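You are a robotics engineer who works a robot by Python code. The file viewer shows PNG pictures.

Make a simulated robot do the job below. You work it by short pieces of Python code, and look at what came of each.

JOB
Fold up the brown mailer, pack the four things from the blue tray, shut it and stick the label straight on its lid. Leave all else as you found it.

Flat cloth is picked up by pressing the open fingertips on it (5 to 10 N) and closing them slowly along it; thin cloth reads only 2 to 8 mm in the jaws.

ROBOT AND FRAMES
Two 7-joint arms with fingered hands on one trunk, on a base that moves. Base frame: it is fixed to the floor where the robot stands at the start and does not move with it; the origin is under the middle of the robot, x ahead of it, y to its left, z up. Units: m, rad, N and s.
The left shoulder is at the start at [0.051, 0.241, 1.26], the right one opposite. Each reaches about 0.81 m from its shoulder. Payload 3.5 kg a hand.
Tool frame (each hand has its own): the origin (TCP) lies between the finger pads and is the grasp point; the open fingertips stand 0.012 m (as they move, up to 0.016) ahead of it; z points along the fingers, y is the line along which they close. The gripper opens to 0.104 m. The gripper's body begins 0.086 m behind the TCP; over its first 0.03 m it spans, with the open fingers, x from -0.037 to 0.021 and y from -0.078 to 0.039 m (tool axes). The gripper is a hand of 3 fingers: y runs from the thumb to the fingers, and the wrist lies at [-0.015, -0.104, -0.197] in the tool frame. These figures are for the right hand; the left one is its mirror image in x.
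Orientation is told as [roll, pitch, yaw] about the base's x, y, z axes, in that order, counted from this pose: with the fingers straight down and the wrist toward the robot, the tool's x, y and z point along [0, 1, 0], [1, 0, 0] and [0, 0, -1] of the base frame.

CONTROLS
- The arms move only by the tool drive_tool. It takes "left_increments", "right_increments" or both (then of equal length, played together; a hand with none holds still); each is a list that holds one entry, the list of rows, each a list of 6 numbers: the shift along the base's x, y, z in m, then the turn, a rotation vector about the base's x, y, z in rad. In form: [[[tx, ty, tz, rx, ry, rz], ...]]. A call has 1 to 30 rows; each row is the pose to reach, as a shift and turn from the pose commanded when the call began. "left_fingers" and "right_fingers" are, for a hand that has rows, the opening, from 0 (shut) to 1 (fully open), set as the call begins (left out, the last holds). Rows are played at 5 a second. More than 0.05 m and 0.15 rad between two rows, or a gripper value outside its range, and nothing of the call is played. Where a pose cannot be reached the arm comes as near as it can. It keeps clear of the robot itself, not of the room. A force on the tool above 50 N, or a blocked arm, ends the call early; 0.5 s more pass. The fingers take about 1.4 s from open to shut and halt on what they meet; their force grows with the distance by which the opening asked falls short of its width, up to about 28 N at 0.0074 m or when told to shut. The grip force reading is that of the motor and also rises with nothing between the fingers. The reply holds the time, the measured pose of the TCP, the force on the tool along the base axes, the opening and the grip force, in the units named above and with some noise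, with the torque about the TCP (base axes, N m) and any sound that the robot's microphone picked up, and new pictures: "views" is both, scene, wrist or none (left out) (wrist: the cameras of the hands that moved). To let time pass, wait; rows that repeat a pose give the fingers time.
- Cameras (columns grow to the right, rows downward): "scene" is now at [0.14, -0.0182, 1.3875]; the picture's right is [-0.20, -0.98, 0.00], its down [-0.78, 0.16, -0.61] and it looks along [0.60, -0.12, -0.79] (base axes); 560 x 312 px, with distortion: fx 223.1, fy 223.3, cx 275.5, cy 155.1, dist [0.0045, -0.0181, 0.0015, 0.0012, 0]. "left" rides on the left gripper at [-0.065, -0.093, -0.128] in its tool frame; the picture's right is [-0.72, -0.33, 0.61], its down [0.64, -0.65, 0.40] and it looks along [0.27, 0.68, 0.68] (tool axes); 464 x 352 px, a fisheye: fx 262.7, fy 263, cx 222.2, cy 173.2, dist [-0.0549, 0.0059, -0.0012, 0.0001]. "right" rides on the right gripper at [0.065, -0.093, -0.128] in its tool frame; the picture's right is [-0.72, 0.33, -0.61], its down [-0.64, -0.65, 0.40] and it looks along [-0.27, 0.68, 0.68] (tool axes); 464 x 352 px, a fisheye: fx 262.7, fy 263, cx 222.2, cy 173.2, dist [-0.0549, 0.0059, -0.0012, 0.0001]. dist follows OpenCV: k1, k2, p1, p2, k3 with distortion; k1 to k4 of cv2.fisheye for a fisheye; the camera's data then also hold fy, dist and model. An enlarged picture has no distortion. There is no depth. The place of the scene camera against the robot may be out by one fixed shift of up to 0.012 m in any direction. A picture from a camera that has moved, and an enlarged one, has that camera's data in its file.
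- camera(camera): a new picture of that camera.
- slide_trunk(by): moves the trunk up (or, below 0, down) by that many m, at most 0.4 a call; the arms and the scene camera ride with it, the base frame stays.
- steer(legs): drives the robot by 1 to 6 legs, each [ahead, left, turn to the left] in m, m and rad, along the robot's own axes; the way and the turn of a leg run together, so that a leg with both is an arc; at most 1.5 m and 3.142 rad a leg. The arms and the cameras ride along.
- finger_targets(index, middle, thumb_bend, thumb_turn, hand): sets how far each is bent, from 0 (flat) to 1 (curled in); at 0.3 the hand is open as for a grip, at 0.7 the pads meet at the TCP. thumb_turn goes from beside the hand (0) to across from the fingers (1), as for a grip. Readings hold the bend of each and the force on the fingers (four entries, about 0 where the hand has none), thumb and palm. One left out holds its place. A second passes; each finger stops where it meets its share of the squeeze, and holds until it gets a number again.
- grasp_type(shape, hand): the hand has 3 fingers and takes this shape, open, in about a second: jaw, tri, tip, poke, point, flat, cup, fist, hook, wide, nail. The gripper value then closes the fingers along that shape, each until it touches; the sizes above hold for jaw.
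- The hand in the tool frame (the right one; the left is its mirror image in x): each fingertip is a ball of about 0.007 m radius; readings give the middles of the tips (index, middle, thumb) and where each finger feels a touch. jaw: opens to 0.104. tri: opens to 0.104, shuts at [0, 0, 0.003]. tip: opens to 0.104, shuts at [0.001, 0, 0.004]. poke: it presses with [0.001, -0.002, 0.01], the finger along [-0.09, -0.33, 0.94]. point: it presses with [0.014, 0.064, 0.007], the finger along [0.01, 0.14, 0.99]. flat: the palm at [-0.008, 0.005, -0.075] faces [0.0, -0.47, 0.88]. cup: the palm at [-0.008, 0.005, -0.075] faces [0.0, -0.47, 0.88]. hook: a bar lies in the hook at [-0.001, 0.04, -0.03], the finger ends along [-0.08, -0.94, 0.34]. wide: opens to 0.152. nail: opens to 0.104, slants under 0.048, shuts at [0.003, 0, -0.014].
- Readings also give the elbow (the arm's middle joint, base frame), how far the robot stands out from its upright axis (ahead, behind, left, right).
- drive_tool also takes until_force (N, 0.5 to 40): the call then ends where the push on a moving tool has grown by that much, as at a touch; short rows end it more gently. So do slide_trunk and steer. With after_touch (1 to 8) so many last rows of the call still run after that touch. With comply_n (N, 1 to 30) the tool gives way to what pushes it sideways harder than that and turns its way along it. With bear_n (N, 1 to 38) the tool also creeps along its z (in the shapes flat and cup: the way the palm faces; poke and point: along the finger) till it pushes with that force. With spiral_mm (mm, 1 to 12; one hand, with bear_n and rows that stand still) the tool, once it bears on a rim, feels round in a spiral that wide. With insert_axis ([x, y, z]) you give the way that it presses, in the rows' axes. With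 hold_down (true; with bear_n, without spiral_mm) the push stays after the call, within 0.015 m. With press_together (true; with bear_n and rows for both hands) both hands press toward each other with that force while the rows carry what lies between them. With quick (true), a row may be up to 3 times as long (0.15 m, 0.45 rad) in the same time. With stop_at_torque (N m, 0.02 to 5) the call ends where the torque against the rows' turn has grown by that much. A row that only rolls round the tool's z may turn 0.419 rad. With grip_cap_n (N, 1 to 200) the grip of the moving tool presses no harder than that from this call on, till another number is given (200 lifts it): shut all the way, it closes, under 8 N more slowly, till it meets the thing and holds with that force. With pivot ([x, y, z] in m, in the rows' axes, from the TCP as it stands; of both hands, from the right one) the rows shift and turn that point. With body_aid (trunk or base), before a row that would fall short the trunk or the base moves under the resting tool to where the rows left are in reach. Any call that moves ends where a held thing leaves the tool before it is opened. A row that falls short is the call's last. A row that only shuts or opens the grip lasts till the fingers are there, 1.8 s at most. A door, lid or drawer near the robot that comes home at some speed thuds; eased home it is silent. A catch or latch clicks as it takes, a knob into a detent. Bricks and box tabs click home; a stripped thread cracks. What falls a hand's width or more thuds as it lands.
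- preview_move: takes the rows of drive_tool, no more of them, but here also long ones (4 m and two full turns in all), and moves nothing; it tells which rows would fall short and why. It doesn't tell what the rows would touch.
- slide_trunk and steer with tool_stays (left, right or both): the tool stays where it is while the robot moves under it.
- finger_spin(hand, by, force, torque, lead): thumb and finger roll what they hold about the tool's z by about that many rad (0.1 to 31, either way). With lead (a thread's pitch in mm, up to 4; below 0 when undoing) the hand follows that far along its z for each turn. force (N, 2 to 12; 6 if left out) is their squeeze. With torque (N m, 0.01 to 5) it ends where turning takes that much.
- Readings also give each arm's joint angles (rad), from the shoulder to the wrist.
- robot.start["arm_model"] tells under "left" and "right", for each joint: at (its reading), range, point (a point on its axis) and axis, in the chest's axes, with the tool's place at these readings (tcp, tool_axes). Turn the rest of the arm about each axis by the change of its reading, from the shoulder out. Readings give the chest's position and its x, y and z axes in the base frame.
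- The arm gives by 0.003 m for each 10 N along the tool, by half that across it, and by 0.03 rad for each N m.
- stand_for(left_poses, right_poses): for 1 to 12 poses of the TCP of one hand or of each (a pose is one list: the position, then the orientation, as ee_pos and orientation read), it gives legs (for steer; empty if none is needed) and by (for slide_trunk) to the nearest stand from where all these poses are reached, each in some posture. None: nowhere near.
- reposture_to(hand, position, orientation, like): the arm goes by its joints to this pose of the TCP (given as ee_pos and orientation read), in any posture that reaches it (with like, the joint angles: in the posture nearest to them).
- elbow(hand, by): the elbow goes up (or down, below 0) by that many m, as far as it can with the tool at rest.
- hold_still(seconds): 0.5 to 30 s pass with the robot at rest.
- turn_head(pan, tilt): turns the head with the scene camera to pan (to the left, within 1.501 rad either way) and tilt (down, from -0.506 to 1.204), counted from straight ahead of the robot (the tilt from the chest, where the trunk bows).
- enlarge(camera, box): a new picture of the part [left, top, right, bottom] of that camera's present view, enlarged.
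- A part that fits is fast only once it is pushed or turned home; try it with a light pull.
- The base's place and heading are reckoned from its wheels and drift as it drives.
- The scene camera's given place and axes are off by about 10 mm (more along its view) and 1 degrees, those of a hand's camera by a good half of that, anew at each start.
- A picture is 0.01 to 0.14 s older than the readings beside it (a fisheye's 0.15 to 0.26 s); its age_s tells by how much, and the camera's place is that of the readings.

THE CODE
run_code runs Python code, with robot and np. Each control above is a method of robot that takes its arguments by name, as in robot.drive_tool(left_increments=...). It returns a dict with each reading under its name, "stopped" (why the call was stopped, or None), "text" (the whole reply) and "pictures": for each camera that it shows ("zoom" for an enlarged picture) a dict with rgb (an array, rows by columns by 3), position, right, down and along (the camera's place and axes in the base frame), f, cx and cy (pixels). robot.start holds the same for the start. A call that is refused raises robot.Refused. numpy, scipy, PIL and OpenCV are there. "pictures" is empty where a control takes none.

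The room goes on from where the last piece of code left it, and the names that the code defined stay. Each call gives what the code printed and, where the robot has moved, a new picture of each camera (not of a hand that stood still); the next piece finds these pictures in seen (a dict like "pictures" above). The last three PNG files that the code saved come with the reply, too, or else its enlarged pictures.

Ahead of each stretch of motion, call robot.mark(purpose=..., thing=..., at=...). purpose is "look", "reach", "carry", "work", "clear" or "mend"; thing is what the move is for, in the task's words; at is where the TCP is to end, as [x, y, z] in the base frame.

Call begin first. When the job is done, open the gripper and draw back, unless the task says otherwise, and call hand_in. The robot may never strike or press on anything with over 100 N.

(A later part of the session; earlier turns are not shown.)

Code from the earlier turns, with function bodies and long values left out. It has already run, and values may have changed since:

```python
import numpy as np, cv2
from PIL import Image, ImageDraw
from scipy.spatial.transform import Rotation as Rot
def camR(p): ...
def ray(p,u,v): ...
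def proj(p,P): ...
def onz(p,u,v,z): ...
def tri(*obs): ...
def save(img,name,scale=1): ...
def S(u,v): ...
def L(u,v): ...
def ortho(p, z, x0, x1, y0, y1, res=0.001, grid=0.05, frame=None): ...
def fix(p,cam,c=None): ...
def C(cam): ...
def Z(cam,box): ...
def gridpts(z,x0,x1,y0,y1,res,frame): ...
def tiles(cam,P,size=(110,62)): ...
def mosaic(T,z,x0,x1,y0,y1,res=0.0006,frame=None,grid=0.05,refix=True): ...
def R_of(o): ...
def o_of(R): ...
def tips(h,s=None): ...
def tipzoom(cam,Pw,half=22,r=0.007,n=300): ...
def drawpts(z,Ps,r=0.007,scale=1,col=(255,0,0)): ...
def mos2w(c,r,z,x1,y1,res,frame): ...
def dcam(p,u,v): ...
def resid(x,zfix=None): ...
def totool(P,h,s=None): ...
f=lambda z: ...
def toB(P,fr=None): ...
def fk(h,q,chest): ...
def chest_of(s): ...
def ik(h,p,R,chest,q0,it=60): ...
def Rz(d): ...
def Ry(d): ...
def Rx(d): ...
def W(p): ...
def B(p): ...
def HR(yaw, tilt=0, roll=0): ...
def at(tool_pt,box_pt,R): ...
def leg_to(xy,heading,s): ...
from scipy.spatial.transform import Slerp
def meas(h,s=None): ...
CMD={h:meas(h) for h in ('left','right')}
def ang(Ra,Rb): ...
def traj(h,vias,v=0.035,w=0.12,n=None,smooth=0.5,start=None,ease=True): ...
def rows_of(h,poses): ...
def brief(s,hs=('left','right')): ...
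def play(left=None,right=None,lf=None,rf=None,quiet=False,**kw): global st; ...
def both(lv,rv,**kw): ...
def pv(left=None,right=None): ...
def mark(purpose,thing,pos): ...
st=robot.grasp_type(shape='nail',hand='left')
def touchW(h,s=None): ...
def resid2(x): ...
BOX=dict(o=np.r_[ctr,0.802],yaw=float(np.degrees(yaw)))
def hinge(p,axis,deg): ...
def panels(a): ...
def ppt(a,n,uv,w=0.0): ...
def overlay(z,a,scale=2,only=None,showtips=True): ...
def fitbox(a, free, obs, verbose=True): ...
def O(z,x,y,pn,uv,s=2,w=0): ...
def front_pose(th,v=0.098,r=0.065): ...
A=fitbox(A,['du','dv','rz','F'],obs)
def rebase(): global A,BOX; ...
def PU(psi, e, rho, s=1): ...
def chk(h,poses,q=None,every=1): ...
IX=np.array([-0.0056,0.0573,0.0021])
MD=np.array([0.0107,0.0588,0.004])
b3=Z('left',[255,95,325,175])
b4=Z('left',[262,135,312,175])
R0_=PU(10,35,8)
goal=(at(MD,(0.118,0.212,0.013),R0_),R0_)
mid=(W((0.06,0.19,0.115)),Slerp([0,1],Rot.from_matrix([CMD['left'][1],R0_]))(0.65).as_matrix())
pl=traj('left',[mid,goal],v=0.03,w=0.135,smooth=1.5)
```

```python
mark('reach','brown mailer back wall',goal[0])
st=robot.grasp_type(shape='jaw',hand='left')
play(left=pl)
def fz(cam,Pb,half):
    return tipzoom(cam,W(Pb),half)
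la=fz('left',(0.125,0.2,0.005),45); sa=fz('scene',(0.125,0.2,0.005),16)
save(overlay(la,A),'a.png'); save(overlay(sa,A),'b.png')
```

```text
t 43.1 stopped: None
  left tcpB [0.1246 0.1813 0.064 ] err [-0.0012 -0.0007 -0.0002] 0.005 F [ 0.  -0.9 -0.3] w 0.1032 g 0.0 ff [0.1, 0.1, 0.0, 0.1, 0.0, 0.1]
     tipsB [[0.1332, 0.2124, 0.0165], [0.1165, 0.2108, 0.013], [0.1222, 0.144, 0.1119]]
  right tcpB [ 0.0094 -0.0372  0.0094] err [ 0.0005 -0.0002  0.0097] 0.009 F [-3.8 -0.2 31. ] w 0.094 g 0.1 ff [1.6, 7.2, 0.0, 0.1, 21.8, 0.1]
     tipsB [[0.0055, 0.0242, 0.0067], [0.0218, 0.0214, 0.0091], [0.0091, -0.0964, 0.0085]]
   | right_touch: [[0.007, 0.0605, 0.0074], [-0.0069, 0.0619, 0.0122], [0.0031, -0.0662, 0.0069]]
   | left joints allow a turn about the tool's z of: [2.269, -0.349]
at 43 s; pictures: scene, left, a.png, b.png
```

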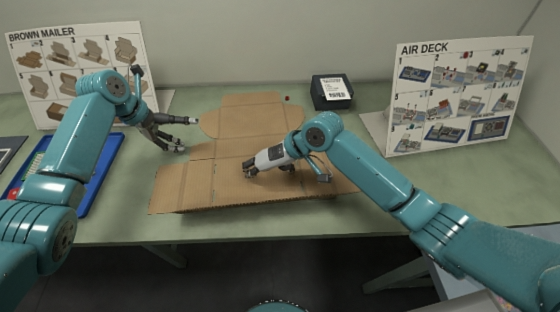

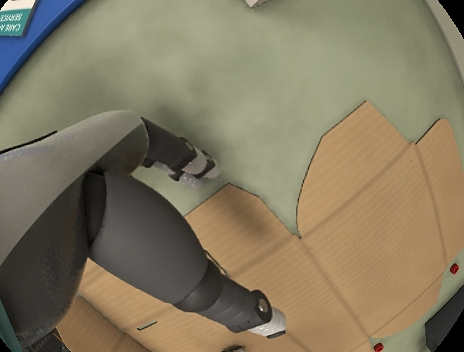

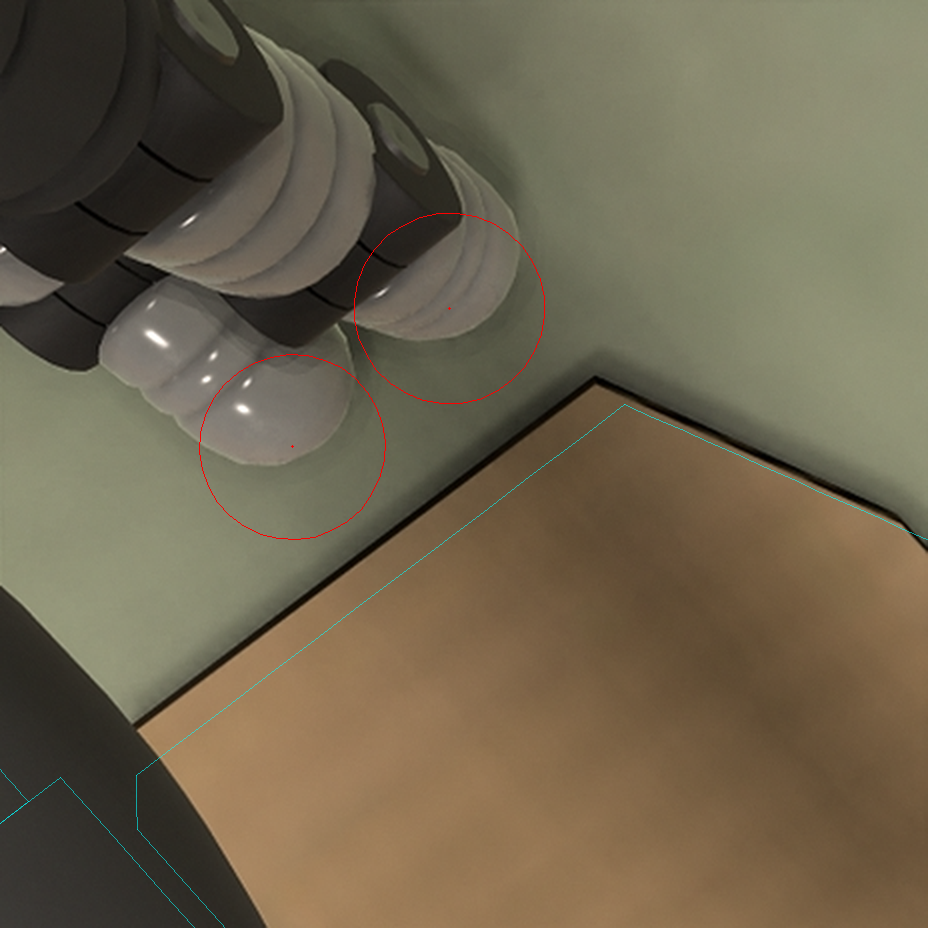

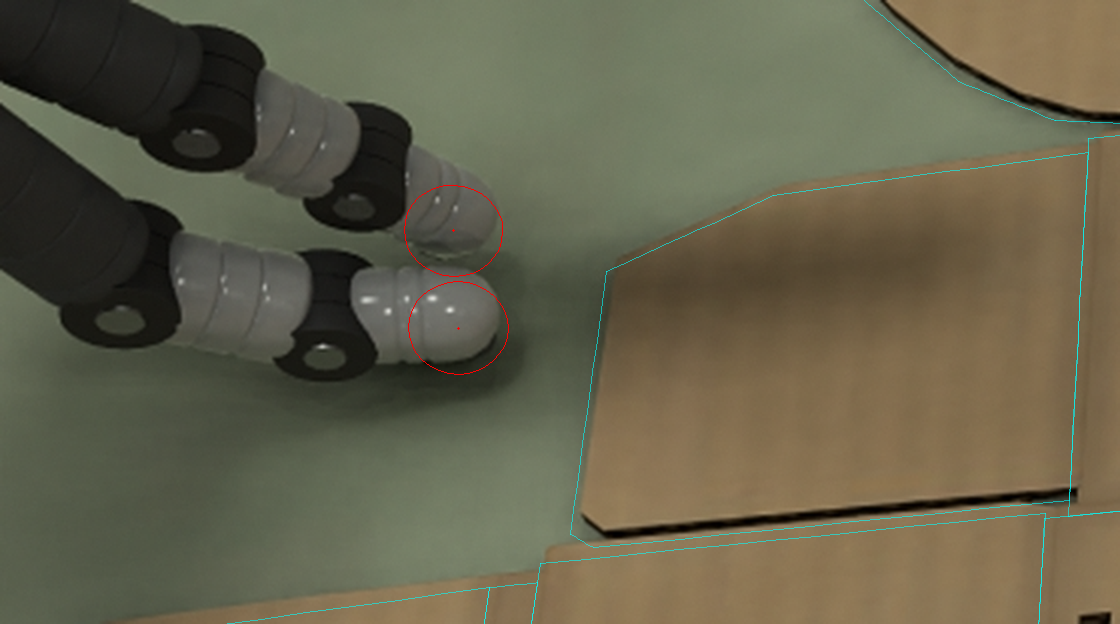

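```python
def camtool(p,h,s):
    raw=p.get('raw',p); pt,R=meas(h,s); return R.T@(np.array(raw['position'])-pt), camR(raw)@R
print(camtool(robot.start['pictures']['left'],'left',robot.start))
print(camtool(la,'left',st)); print(camtool(seen['left'],'left',st))
print(st['left_fingertips'],robot.start['left_fingertips'])
full=C('left'); print(proj(full,tips('left'))); print(proj(fix(robot.start['pictures']['left'],'left'),tips('left',robot.start)))
print({k:v for k,v in la.items() if k!='rgb'})
r=robot.camera(camera='left'); print(r.keys())
```

```text
(array([-0.0645, -0.0954, -0.1267]), array([[-0.7201, -0.3266,  0.6123],
       [ 0.6405, -0.6521,  0.4055],
       [ 0.2668,  0.6842,  0.6787]]))
(array([-0.0655, -0.0905, -0.1291]), array([[-0.7211, -0.326 ,  0.6115],
       [ 0.6393, -0.6533,  0.4057],
       [ 0.2671,  0.6834,  0.6794]]))
(array([-0.0657, -0.0905, -0.1292]), array([[-0.7212, -0.3255,  0.6115],
       [ 0.6393, -0.653 ,  0.4062],
       [ 0.267 ,  0.6838,  0.679 ]]))
[[-0.0058, 0.0571, 0.0032], [0.0112, 0.0583, 0.0041], [0.0002, -0.0607, 0.0024]] [[-0.0056, 0.0573, 0.0021], [0.0107, 0.0588, 0.004], [-0.0004, -0.0586, 0.0025]]
[[213.78   175.4035]
 [198.2063 189.2375]
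 [276.7369 331.8817]]
[[209.8647 168.3956]
 [195.899  182.0858]
 [272.8594 320.2181]]
{'position': array([0.7709, 0.2369, 1.0057]), 'right': array([ 0.9501, -0.312 ,  0.0048]), 'down': array([-0.3053, -0.9262,  0.2213]), 'along': array([-0.0646, -0.2117, -0.9752]), 'f': 1310.2, 'cx': 264.5, 'cy': 143.7, 'age_s': 0.175, 'raw': {'position': array([0.7747, 0.2332, 1.021 ]), 'right': array([ 0.9519, -0.3067,  0.0012]), 'down': array([-0.2992, -0.9278,  0.223 ]), 'along': array([-0.0672, -0.2126, -0.9748])}, 'cam': 'left'}
dict_keys(['stopped', 'text', 'taken', 'pictures'])
at 45 s; pictures: none, as the robot has not moved
```

```python
MOUNT={}
for h in ('left','right'):
    q=fix(robot.start['pictures'][h],h); pt,R=meas(h,robot.start); MOUNT[h]=(R.T@(q['position']-pt),camR(q)@R)
_fix=fix
def fix(p,cam,c=None):
    if cam=='scene' or c is not None: return _fix(p,cam,c)
    if p.get('tied'): return p
    q=dict(p); pt,R=meas(cam); q['position']=pt+R@MOUNT[cam][0]; q['right'],q['down'],q['along']=MOUNT[cam][1]@R.T; q['cam']=cam; q['tied']=True
    return q
mark('work','brown mailer back wall',at(MD,(0.118,0.198,0.004),R0_))
p,R=CMD['left']
def dB(d): return Rz(BOX['yaw'])@np.array(d,float)
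play(left=[(p+dB((0,-0.0006*i,-0.0015*i)),R) for i in range(1,10)],until_force=2.0)
print(st.get('left_touch'))
la=fz('left',(0.125,0.2,0.005),45); sa=fz('scene',(0.125,0.2,0.005),16)
save(overlay(la,A),'a.png'); save(overlay(sa,A),'b.png')
```

```text
t 47.7 stopped: stopped in row 8 (left hand): the force on the tool changed by as much as was asked; the commanded pose now lies on the row's line, as far along as the tool got
  left tcpB [0.1247 0.1773 0.0564] err [-0.0006  0.001   0.0058] 0.004 F [ 0.5 -0.6  0.3] w 0.1024 g 0.0 ff [0.0, 0.5, 0.2, 0.0, 0.0, 0.0]
     tipsB [[0.1334, 0.2084, 0.0089], [0.1161, 0.2079, 0.0056], [0.1222, 0.14, 0.1043]]
  right tcpB [ 0.0094 -0.0374  0.0093] err [ 0.0006 -0.0004  0.0096] 0.009 F [-4.4  0.9 30.7] w 0.0939 g 0.0 ff [2.1, 5.9, 0.0, 0.0, 22.7, 0.1]
     tipsB [[0.0055, 0.024, 0.0066], [0.0219, 0.0213, 0.0089], [0.0092, -0.0966, 0.0084]]
   | left_touch: [-, [0.0135, 0.0637, 0.0084], -]
   | right_touch: [[0.0076, 0.0609, 0.0066], [-0.0072, 0.0623, 0.0116], [0.003, -0.0652, 0.0075]]
   | left joints allow a turn about the tool's z of: [2.269, -0.349]
   | stopped in row 8 (left hand): the force on the tool changed by as much as was asked; the commanded pose now lies on the row's line, as far along as the tool got
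[None, [0.0135, 0.0637, 0.0084], None]
at 48 s; pictures: scene, left, a.png, b.png
```

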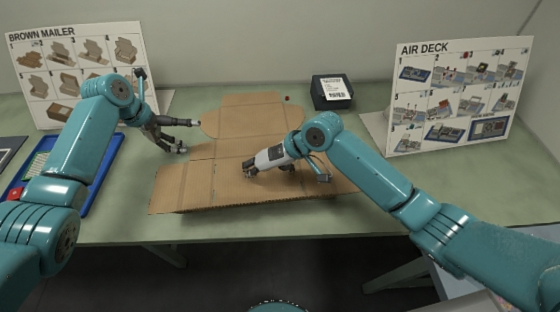

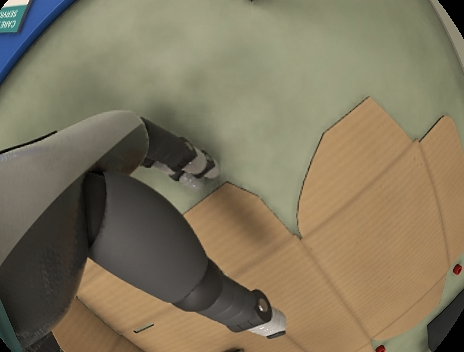

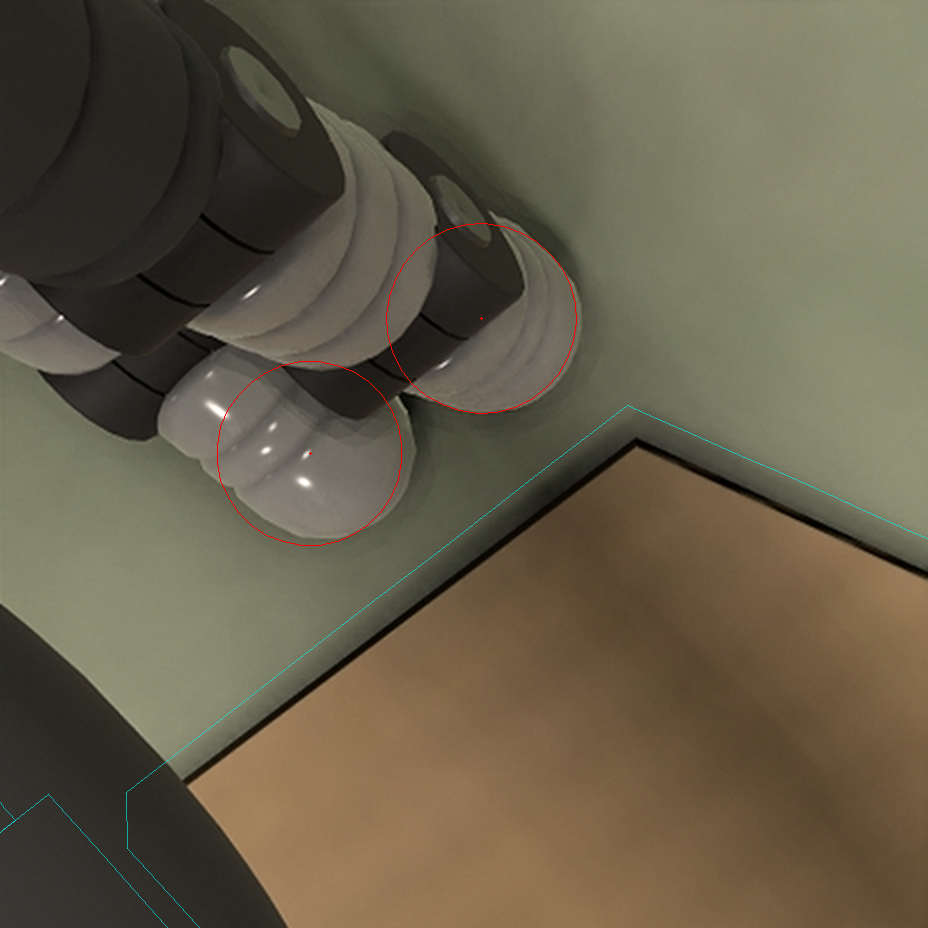

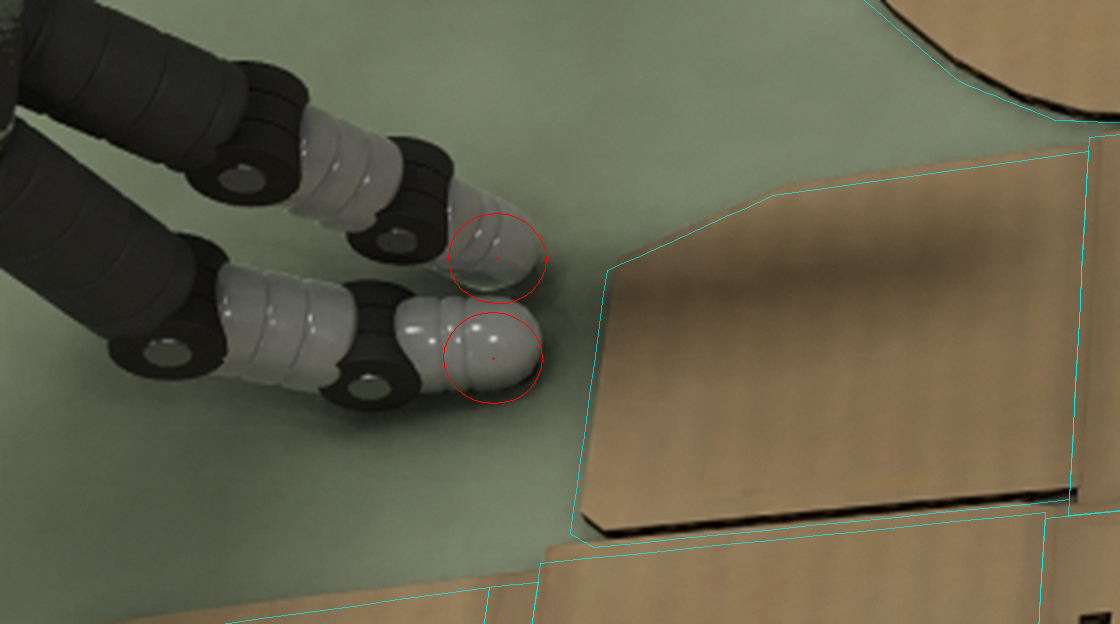

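```python
p,R=CMD['left']
play(left=[(p+dB((0,-0.0014*i,-0.0005)),R) for i in range(1,10)],until_force=4.0)
la=fz('left',(0.125,0.2,0.005),30); sa=fz('scene',(0.125,0.195,0.005),10)
save(overlay(la,A),'a.png'); save(overlay(sa,A),'b.png')
```

```text
t 52.2 stopped: None
  left tcpB [0.1262 0.1674 0.0564] err [0.0015 0.0028 0.0005] 0.007 F [0.9 1.7 3.3] w 0.103 g 0.0 ff [0.0, 4.7, 0.0, 0.0, 0.0, 0.0]
     tipsB [[0.1349, 0.1989, 0.0091], [0.1184, 0.1976, 0.005], [0.1237, 0.1299, 0.1041]]
  right tcpB [ 0.0094 -0.0383  0.0093] err [ 0.0006 -0.0013  0.0096] 0.009 F [-3.2  0.4 30.4] w 0.0938 g 0.1 ff [2.7, 4.9, 0.1, 0.0, 22.5, 0.0]
     tipsB [[0.0055, 0.0231, 0.0065], [0.0219, 0.0203, 0.0088], [0.0092, -0.0975, 0.0086]]
   | left_touch: [-, [0.0148, 0.0606, 0.0113], -]
   | right_touch: [[0.0083, 0.0613, 0.0074], [-0.0072, 0.0617, 0.0116], [0.0029, -0.0652, 0.0076]]
   | left joints allow a turn about the tool's z of: [1.571, -0.349]
at 52 s; pictures: scene, left, a.png, b.png
```

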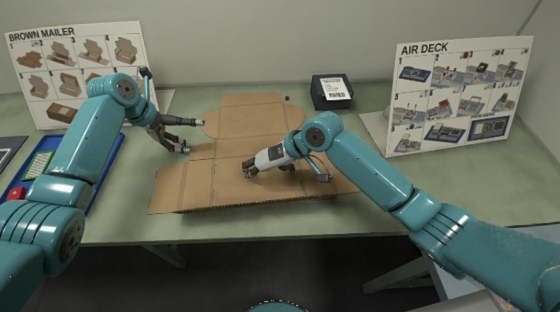

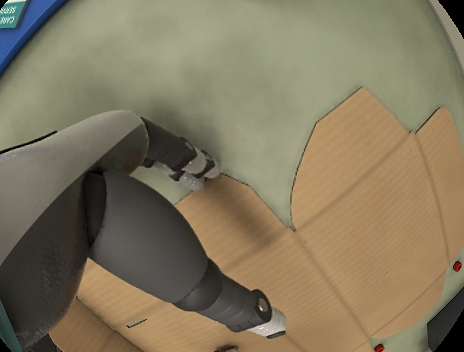

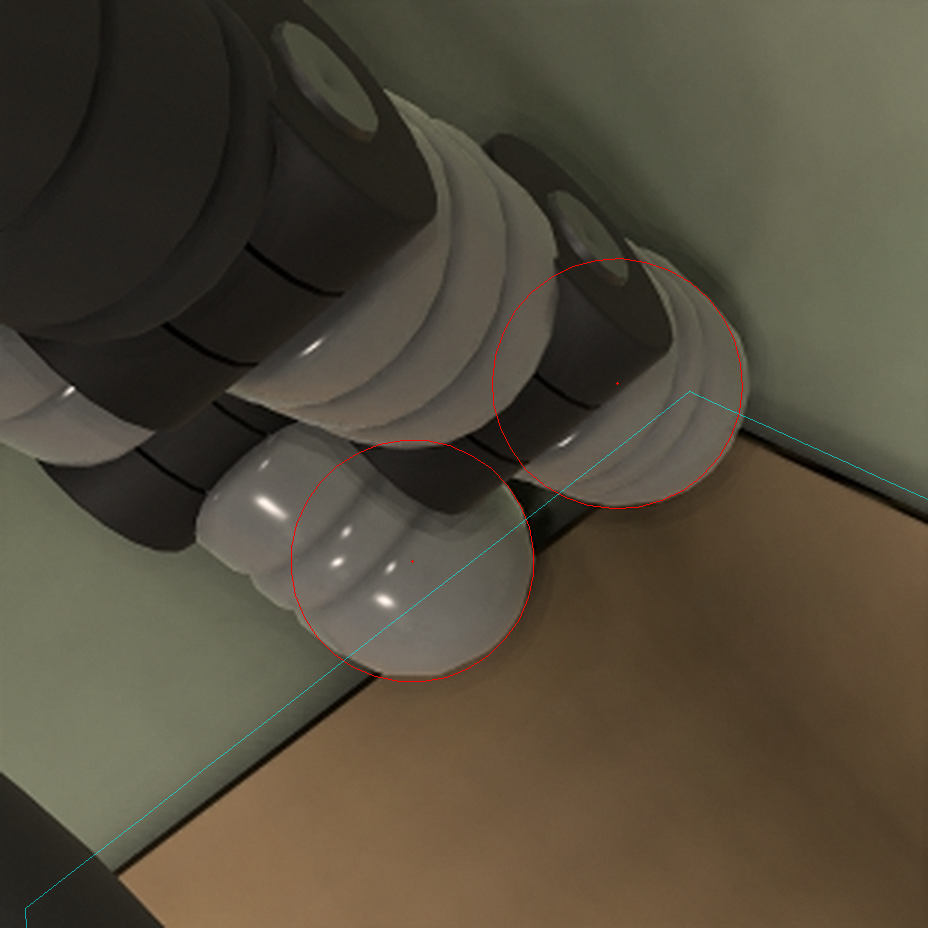

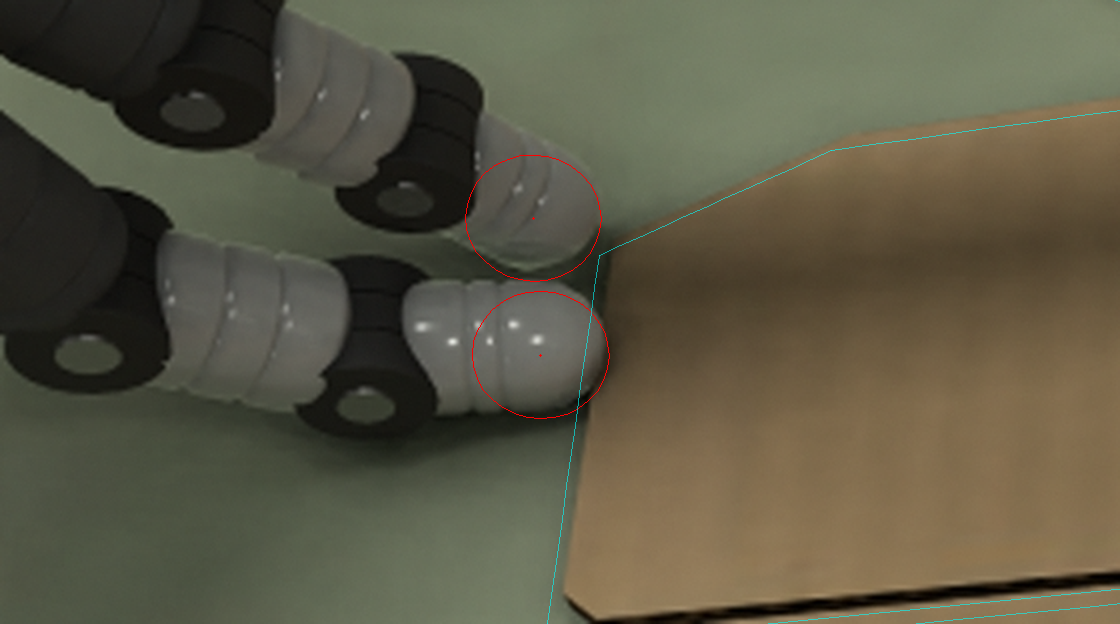

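```python
p,R=CMD['left']; c0=B(p+R@MD)+np.array([0,-0.0017,0]); m0=B(tips('left')[1])
off=c0-m0   # commanded minus measured, with the preload
HV,HZ=0.118,-0.0013; r0=np.hypot(m0[1]-HV,m0[2]-HZ); a0=np.arctan2(m0[2]-HZ,m0[1]-HV)
def ear_pose(b,e,dr=0):
    a=a0+np.radians(b); R=PU(10,e,8)
    rad=np.array([0,np.cos(a),np.sin(a)])
    c=np.array([m0[0],HV,HZ])+(r0+dr)*rad+(off-np.array([0,-0.0017,0]))-0.0017*rad
    return at(MD,c,R),R
play(left=[ear_pose(0,35),ear_pose(0,35),ear_pose(2,35),ear_pose(5,35),ear_pose(9,35),ear_pose(13,35),ear_pose(17,35)])
la=fz('left',(0.125,0.19,0.025),40); sa=fz('scene',(0.125,0.175,0.02),20)
save(overlay(la,{**A,'eBl':17}),'a.png'); save(overlay(sa,{**A,'eBl':17}),'b.png')
```

```text
t 56.3 stopped: None
  left tcpB [0.1254 0.162  0.0777] err [ 0.0006  0.0043 -0.0005] 0.009 F [-0.3  5.5  1.1] w 0.103 g 0.0 ff [0.1, 5.1, 0.1, 0.0, 0.1, 0.0]
     tipsB [[0.1339, 0.1937, 0.0305], [0.1176, 0.1947, 0.0247], [0.123, 0.1242, 0.1252]]
  right tcpB [ 0.0093 -0.0382  0.0095] err [ 0.0005 -0.0012  0.0098] 0.009 F [-3.7 -1.5 31.1] w 0.094 g 0.0 ff [1.9, 7.2, 0.1, 0.0, 21.8, 0.1]
     tipsB [[0.0048, 0.0223, 0.0062], [0.0218, 0.0205, 0.0091], [0.0091, -0.0974, 0.0086]]
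   | left_touch: [-, [0.0162, 0.0648, 0.01], -]
   | right_touch: [[0.0087, 0.0598, 0.0076], [-0.0066, 0.0619, 0.0119], [0.003, -0.065, 0.0071]]
   | left joints allow a turn about the tool's z of: [1.571, -0.524]
at 57 s; pictures: scene, left, a.png, b.png
```

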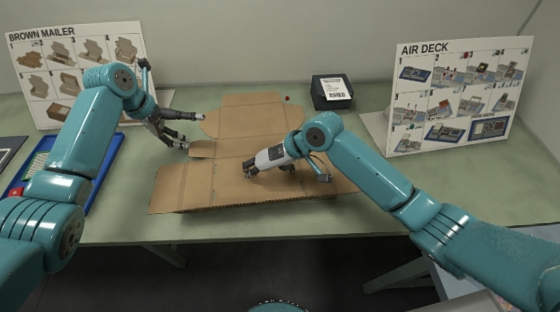

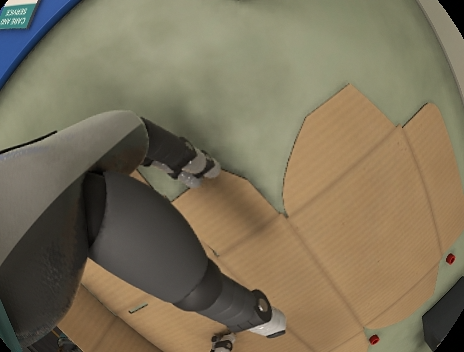

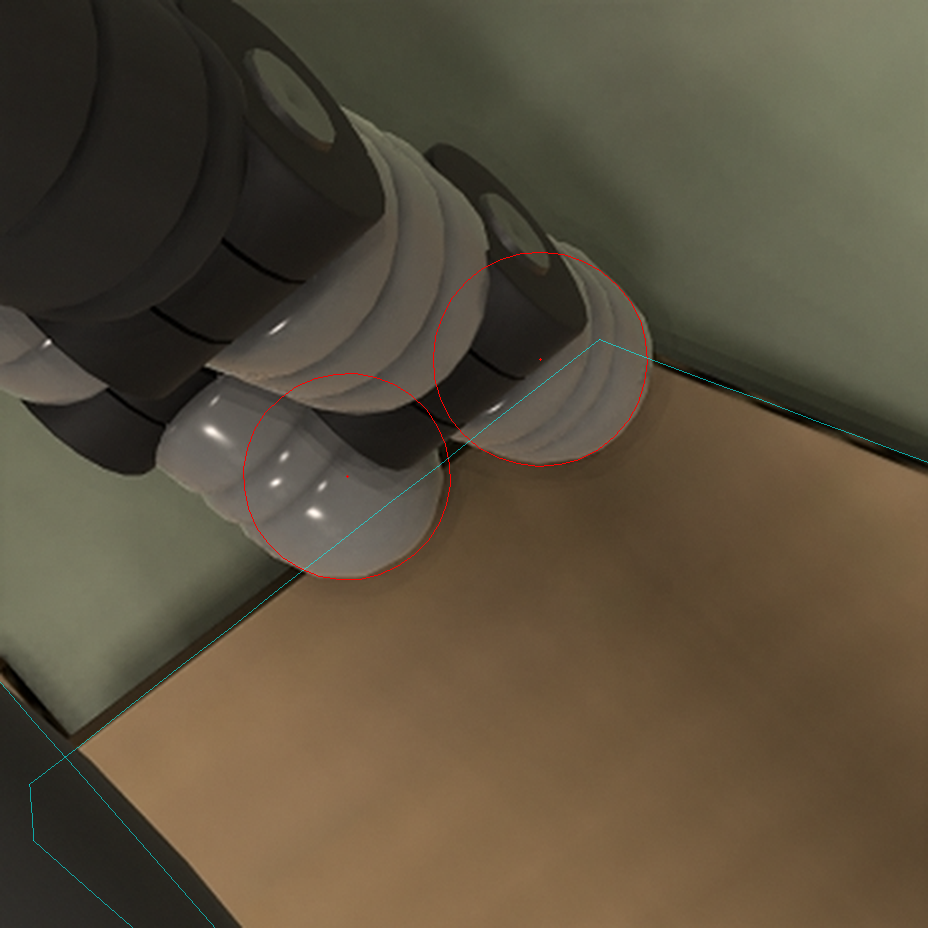

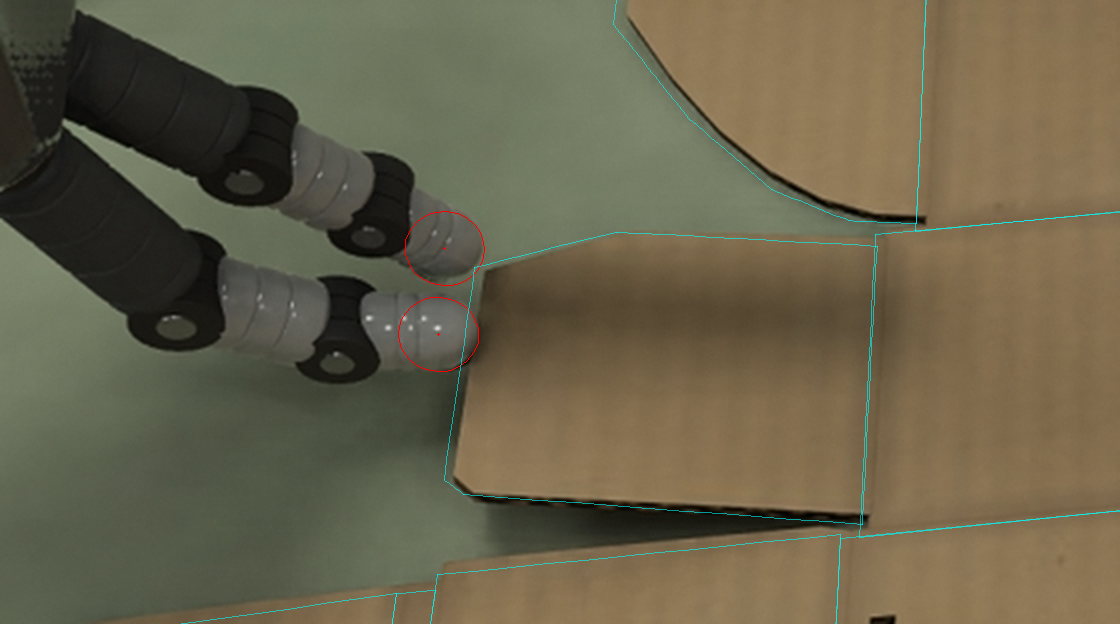

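```python
NC=np.array([0.0162,0.0622,0.011])
p,R=CMD['left']; c=B(p+R@NC); HZ=0.0
rc=np.hypot(c[1]-HV,c[2]-HZ); ac=np.degrees(np.arctan2(c[2]-HZ,c[1]-HV)); print(c,rc,ac)
def ear_pose(a,psi,e,rho,dr):
    R=PU(psi,e,rho); return at(NC,(c[0],HV+(rc+dr)*np.cos(np.radians(a)),HZ+(rc+dr)*np.sin(np.radians(a))),R),R
pl=[ear_pose(ac+(31-ac)*k,10+10*k,35-37*k,8-4*k,0.001*k) for k in np.linspace(0,1,11)[1:]]
chk('left',pl,every=5); r=pv(left=pl)
if 'every row' in r['text']:
    play(left=pl)
    la=fz('left',(0.118,0.18,0.04),40); sa=fz('scene',(0.125,0.175,0.03),20)
    save(overlay(la,{**A,'eBl':31}),'a.png'); save(overlay(sa,{**A,'eBl':31}),'b.png')
```

```text
[0.1127 0.1836 0.0196] 0.06849901440678093 16.63589382642485
0 0.0000 [ 0.95  0.16 -0.36  1.09  0.71 -1.61  1.89] elb [-0.2   0.31  0.22] wr [0.075 0.27  0.271] cam [0.165 0.227 0.234]
5 0.0000 [ 0.83  0.2  -0.15  1.12  0.92 -1.54  1.83] elb [-0.22  0.32  0.2 ] wr [0.052 0.336 0.237] cam [0.148 0.294 0.219]
9 0.0000 [ 0.73  0.2   0.    1.1   1.09 -1.47  1.74] elb [-0.25  0.32  0.18] wr [0.03  0.375 0.195] cam [0.129 0.337 0.191]
PREVIEW 10 rows: every row is in reach
left fingertips at the last pose, as now bent (base frame): [[0.757, 0.178, 0.843], [0.745, 0.167, 0.84], [0.743, 0.173, 0.96]]
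t 61.1 stopped: None
  left tcpB [0.1196 0.1982 0.0987] err [0.0003 0.0042 0.0001] 0.011 F [0.2 6.3 2.1] w 0.1029 g 0.1 ff [0.0, 6.3, 0.0, 0.1, 0.0, 0.0]
     tipsB [[0.1306, 0.1973, 0.0423], [0.1156, 0.1911, 0.0403], [0.1154, 0.1958, 0.1593]]
  right tcpB [ 0.0096 -0.0384  0.0094] err [ 0.0008 -0.0014  0.0097] 0.012 F [-2.8 -1.3 30.9] w 0.094 g 0.1 ff [2.1, 6.9, 0.0, 0.0, 21.7, 0.0]
     tipsB [[0.0057, 0.022, 0.0059], [0.0222, 0.0202, 0.009], [0.0092, -0.0976, 0.0086]]
   | left_touch: [-, [0.0152, 0.0605, 0.0123], -]
   | right_touch: [[0.0081, 0.0616, 0.0064], [-0.0062, 0.0621, 0.0105], [0.0026, -0.0653, 0.0061]]
   | left joints allow a turn about the tool's z of: [2.094, -0.524]
at 61 s; pictures: scene, left, a.png, b.png
```

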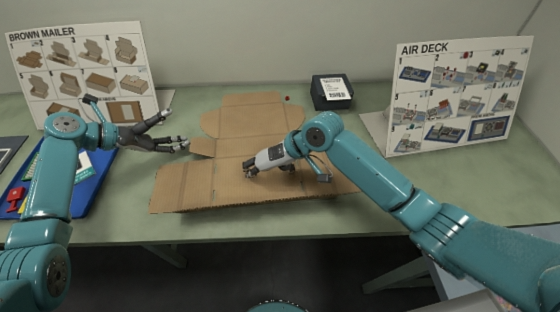

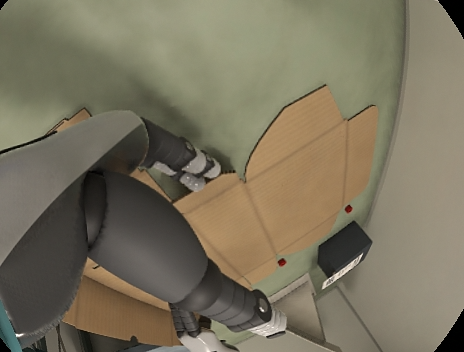

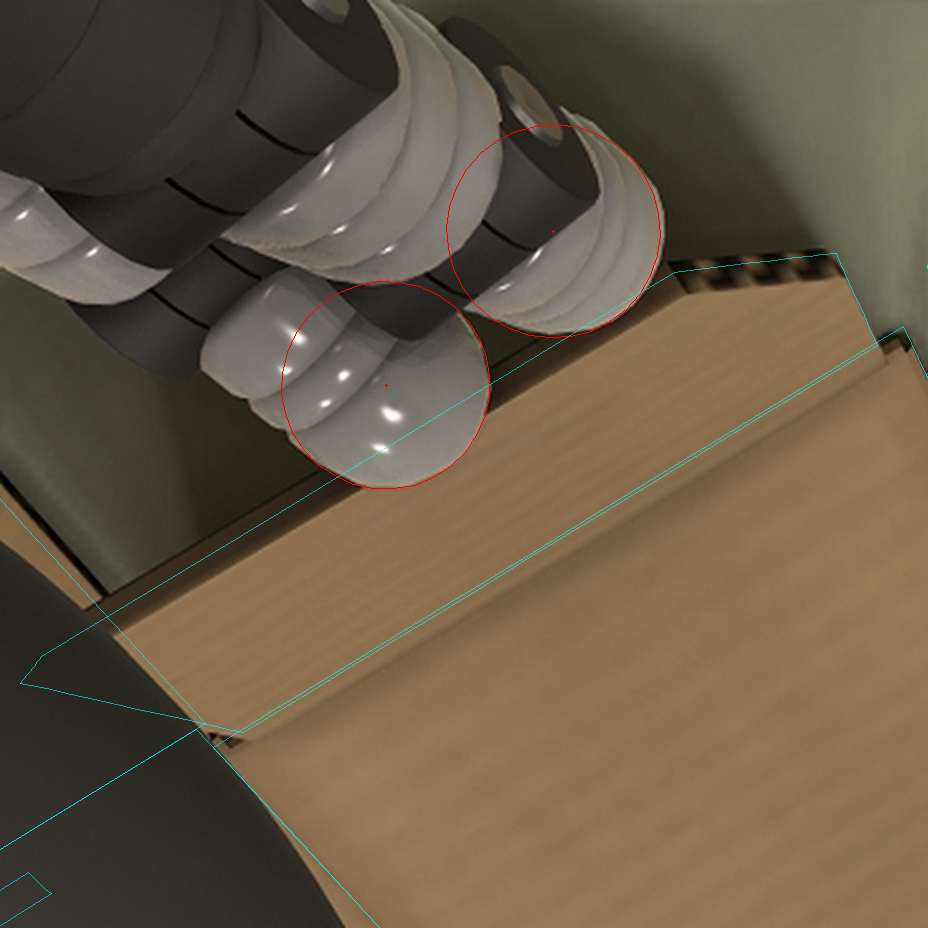

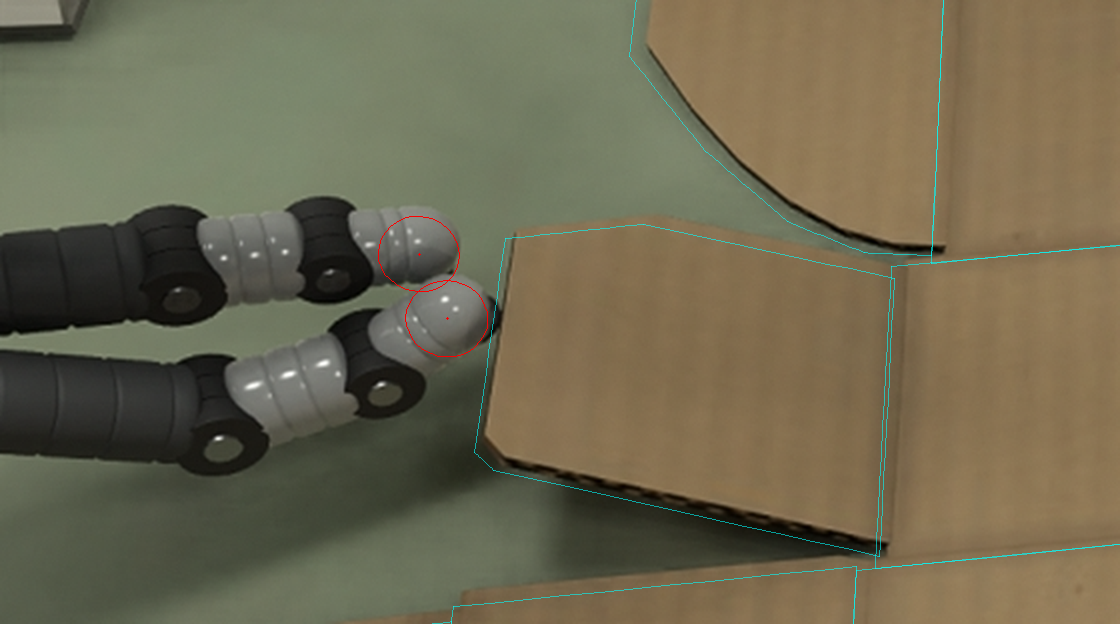

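```python
pl=[ear_pose(31+27*k,20-3*k,-2+20*k,4,0.001) for k in np.linspace(0,1,7)[1:]]
play(left=pl)
sa=fz('scene',(0.125,0.175,0.03),24); save(overlay(sa,{**A,'eBl':58}),'a.png')
ok=st['left_finger forces'][1]>2
p,R=CMD['left']
play(left=[(p+dB((0,0.004,0.004)),R),(p+dB((0,0.012,0.006)),R),(p+dB((0,0.026,0.002)),R),(p+dB((0,0.04,-0.008)),R)])
sa=fz('scene',(0.125,0.175,0.03),24); save(overlay(sa,{**A,'eBl':20}),'b.png')
```

```text
t 65.2 stopped: None
  left tcpB [0.1275 0.1541 0.1243] err [0.0008 0.0045 0.0019] 0.006 F [0.6 4.5 5.6] w 0.1024 g 0.0 ff [0.0, 6.7, 0.1, 0.1, 0.0, 0.0]
     tipsB [[0.1328, 0.171, 0.0696], [0.1173, 0.1663, 0.0675], [0.1292, 0.1324, 0.181]]
  right tcpB [ 0.0096 -0.0384  0.0095] err [ 0.0008 -0.0014  0.0098] 0.010 F [-2.5  0.1 31. ] w 0.094 g 0.0 ff [1.8, 7.0, 0.0, 0.1, 21.8, 0.0]
     tipsB [[0.0042, 0.0218, 0.0065], [0.0219, 0.0203, 0.0092], [0.0095, -0.0976, 0.0086]]
   | left_touch: [-, [0.0158, 0.0608, 0.0119], -]
   | right_touch: [[0.008, 0.0594, 0.007], [-0.0071, 0.0617, 0.0115], [0.0033, -0.0664, 0.007]]
   | left joints allow a turn about the tool's z of: [1.571, -0.698]
t 66.9 stopped: None
  left tcpB [0.1273 0.191  0.1142] err [ 0.0006  0.0014 -0.0002] 0.004 F [-0.3  0.6 -0.4] w 0.1029 g 0.1 ff [0.0, 0.0, 0.0, 0.0, 0.0, 0.0]
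     tipsB [[0.1325, 0.2075, 0.0594], [0.1165, 0.202, 0.0557], [0.1291, 0.1699, 0.1711]]
  right tcpB [ 0.0097 -0.0384  0.0092] err [ 0.0009 -0.0014  0.0095] 0.011 F [-1.8  0.8 30.5] w 0.0936 g 0.0 ff [3.1, 4.5, 0.0, 0.0, 22.7, 0.0]
     tipsB [[0.0055, 0.023, 0.0062], [0.0214, 0.0199, 0.0103], [0.0093, -0.0976, 0.0085]]
   | right_touch: [[0.0076, 0.0615, 0.0068], [-0.0068, 0.0625, 0.0113], [0.0027, -0.0662, 0.0063]]
   | left joints allow a turn about the tool's z of: [1.571, -0.524]
at 67 s; pictures: scene, left, a.png, b.png
```

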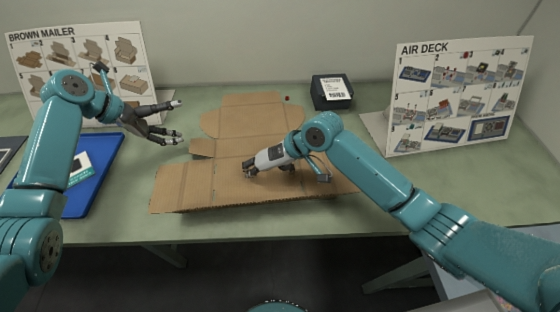

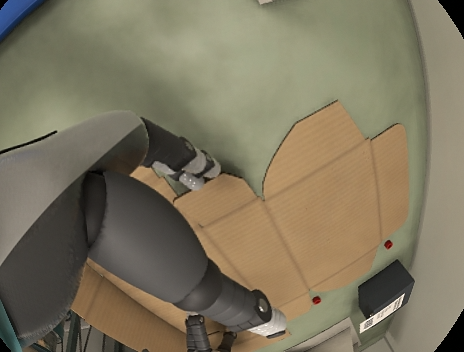

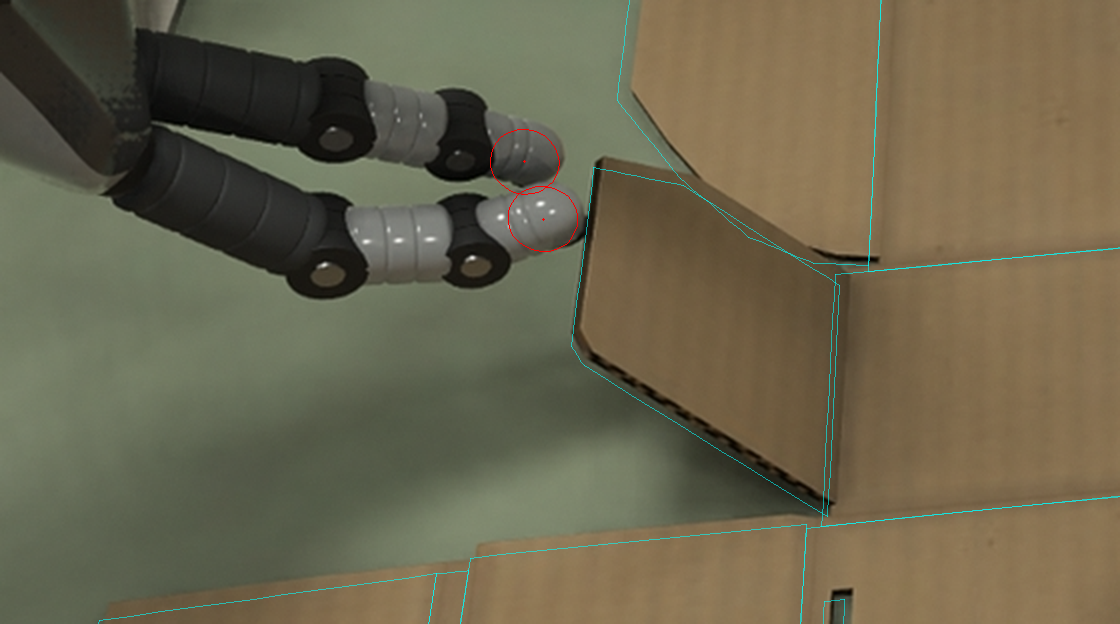

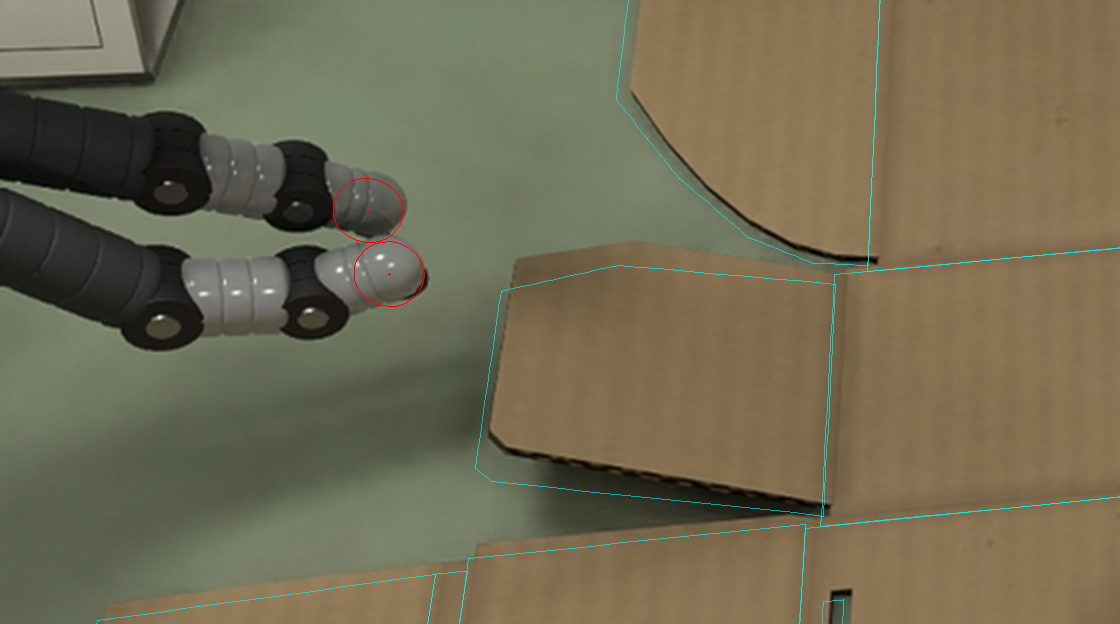

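```python
A['eBl']=26
sh=Z('scene',[85,75,200,150])
def toolgrid(z,h,xplane,scale=2,res=0.0003):
    pt,R=meas(h); ys=np.arange(-0.13,0.10,res); zs=np.arange(-0.24,0.03,res); Y,Zz=np.meshgrid(ys,zs,indexing='ij')
    Pw=pt+np.stack([np.full(Y.size,xplane),Y.ravel(),Zz.ravel()],1)@R.T; uv=proj(z,Pw).astype(np.float32)
    m=cv2.remap(np.ascontiguousarray(z['rgb']),uv[:,0].reshape(Y.shape),uv[:,1].reshape(Y.shape),cv2.INTER_CUBIC)
    m=(255*(m/255.)**0.6).astype(np.uint8)
    im=Image.fromarray(m); d=ImageDraw.Draw(im,'RGBA')
    for y in np.arange(-0.12,0.1,0.02): r=(y+0.13)/res; d.line([(0,r),(im.width,r)],fill=(0,255,255,60)); d.text((2,r),'y%.2f'%y,fill=(255,255,0))
    for zz in np.arange(-0.22,0.03,0.02): c=(zz+0.24)/res; d.line([(c,0),(c,im.height)],fill=(0,255,255,60)); d.text((c,2),'z%.2f'%zz,fill=(255,255,0))
    return np.array(im)
save(sh['rgb'],'a.png',2); save(toolgrid(sh,'left',0.019),'b.png',1.3); save(toolgrid(sh,'left',0.002),'c.png',1.3)
```

```text
at 69 s; pictures: a.png, b.png, c.png
```

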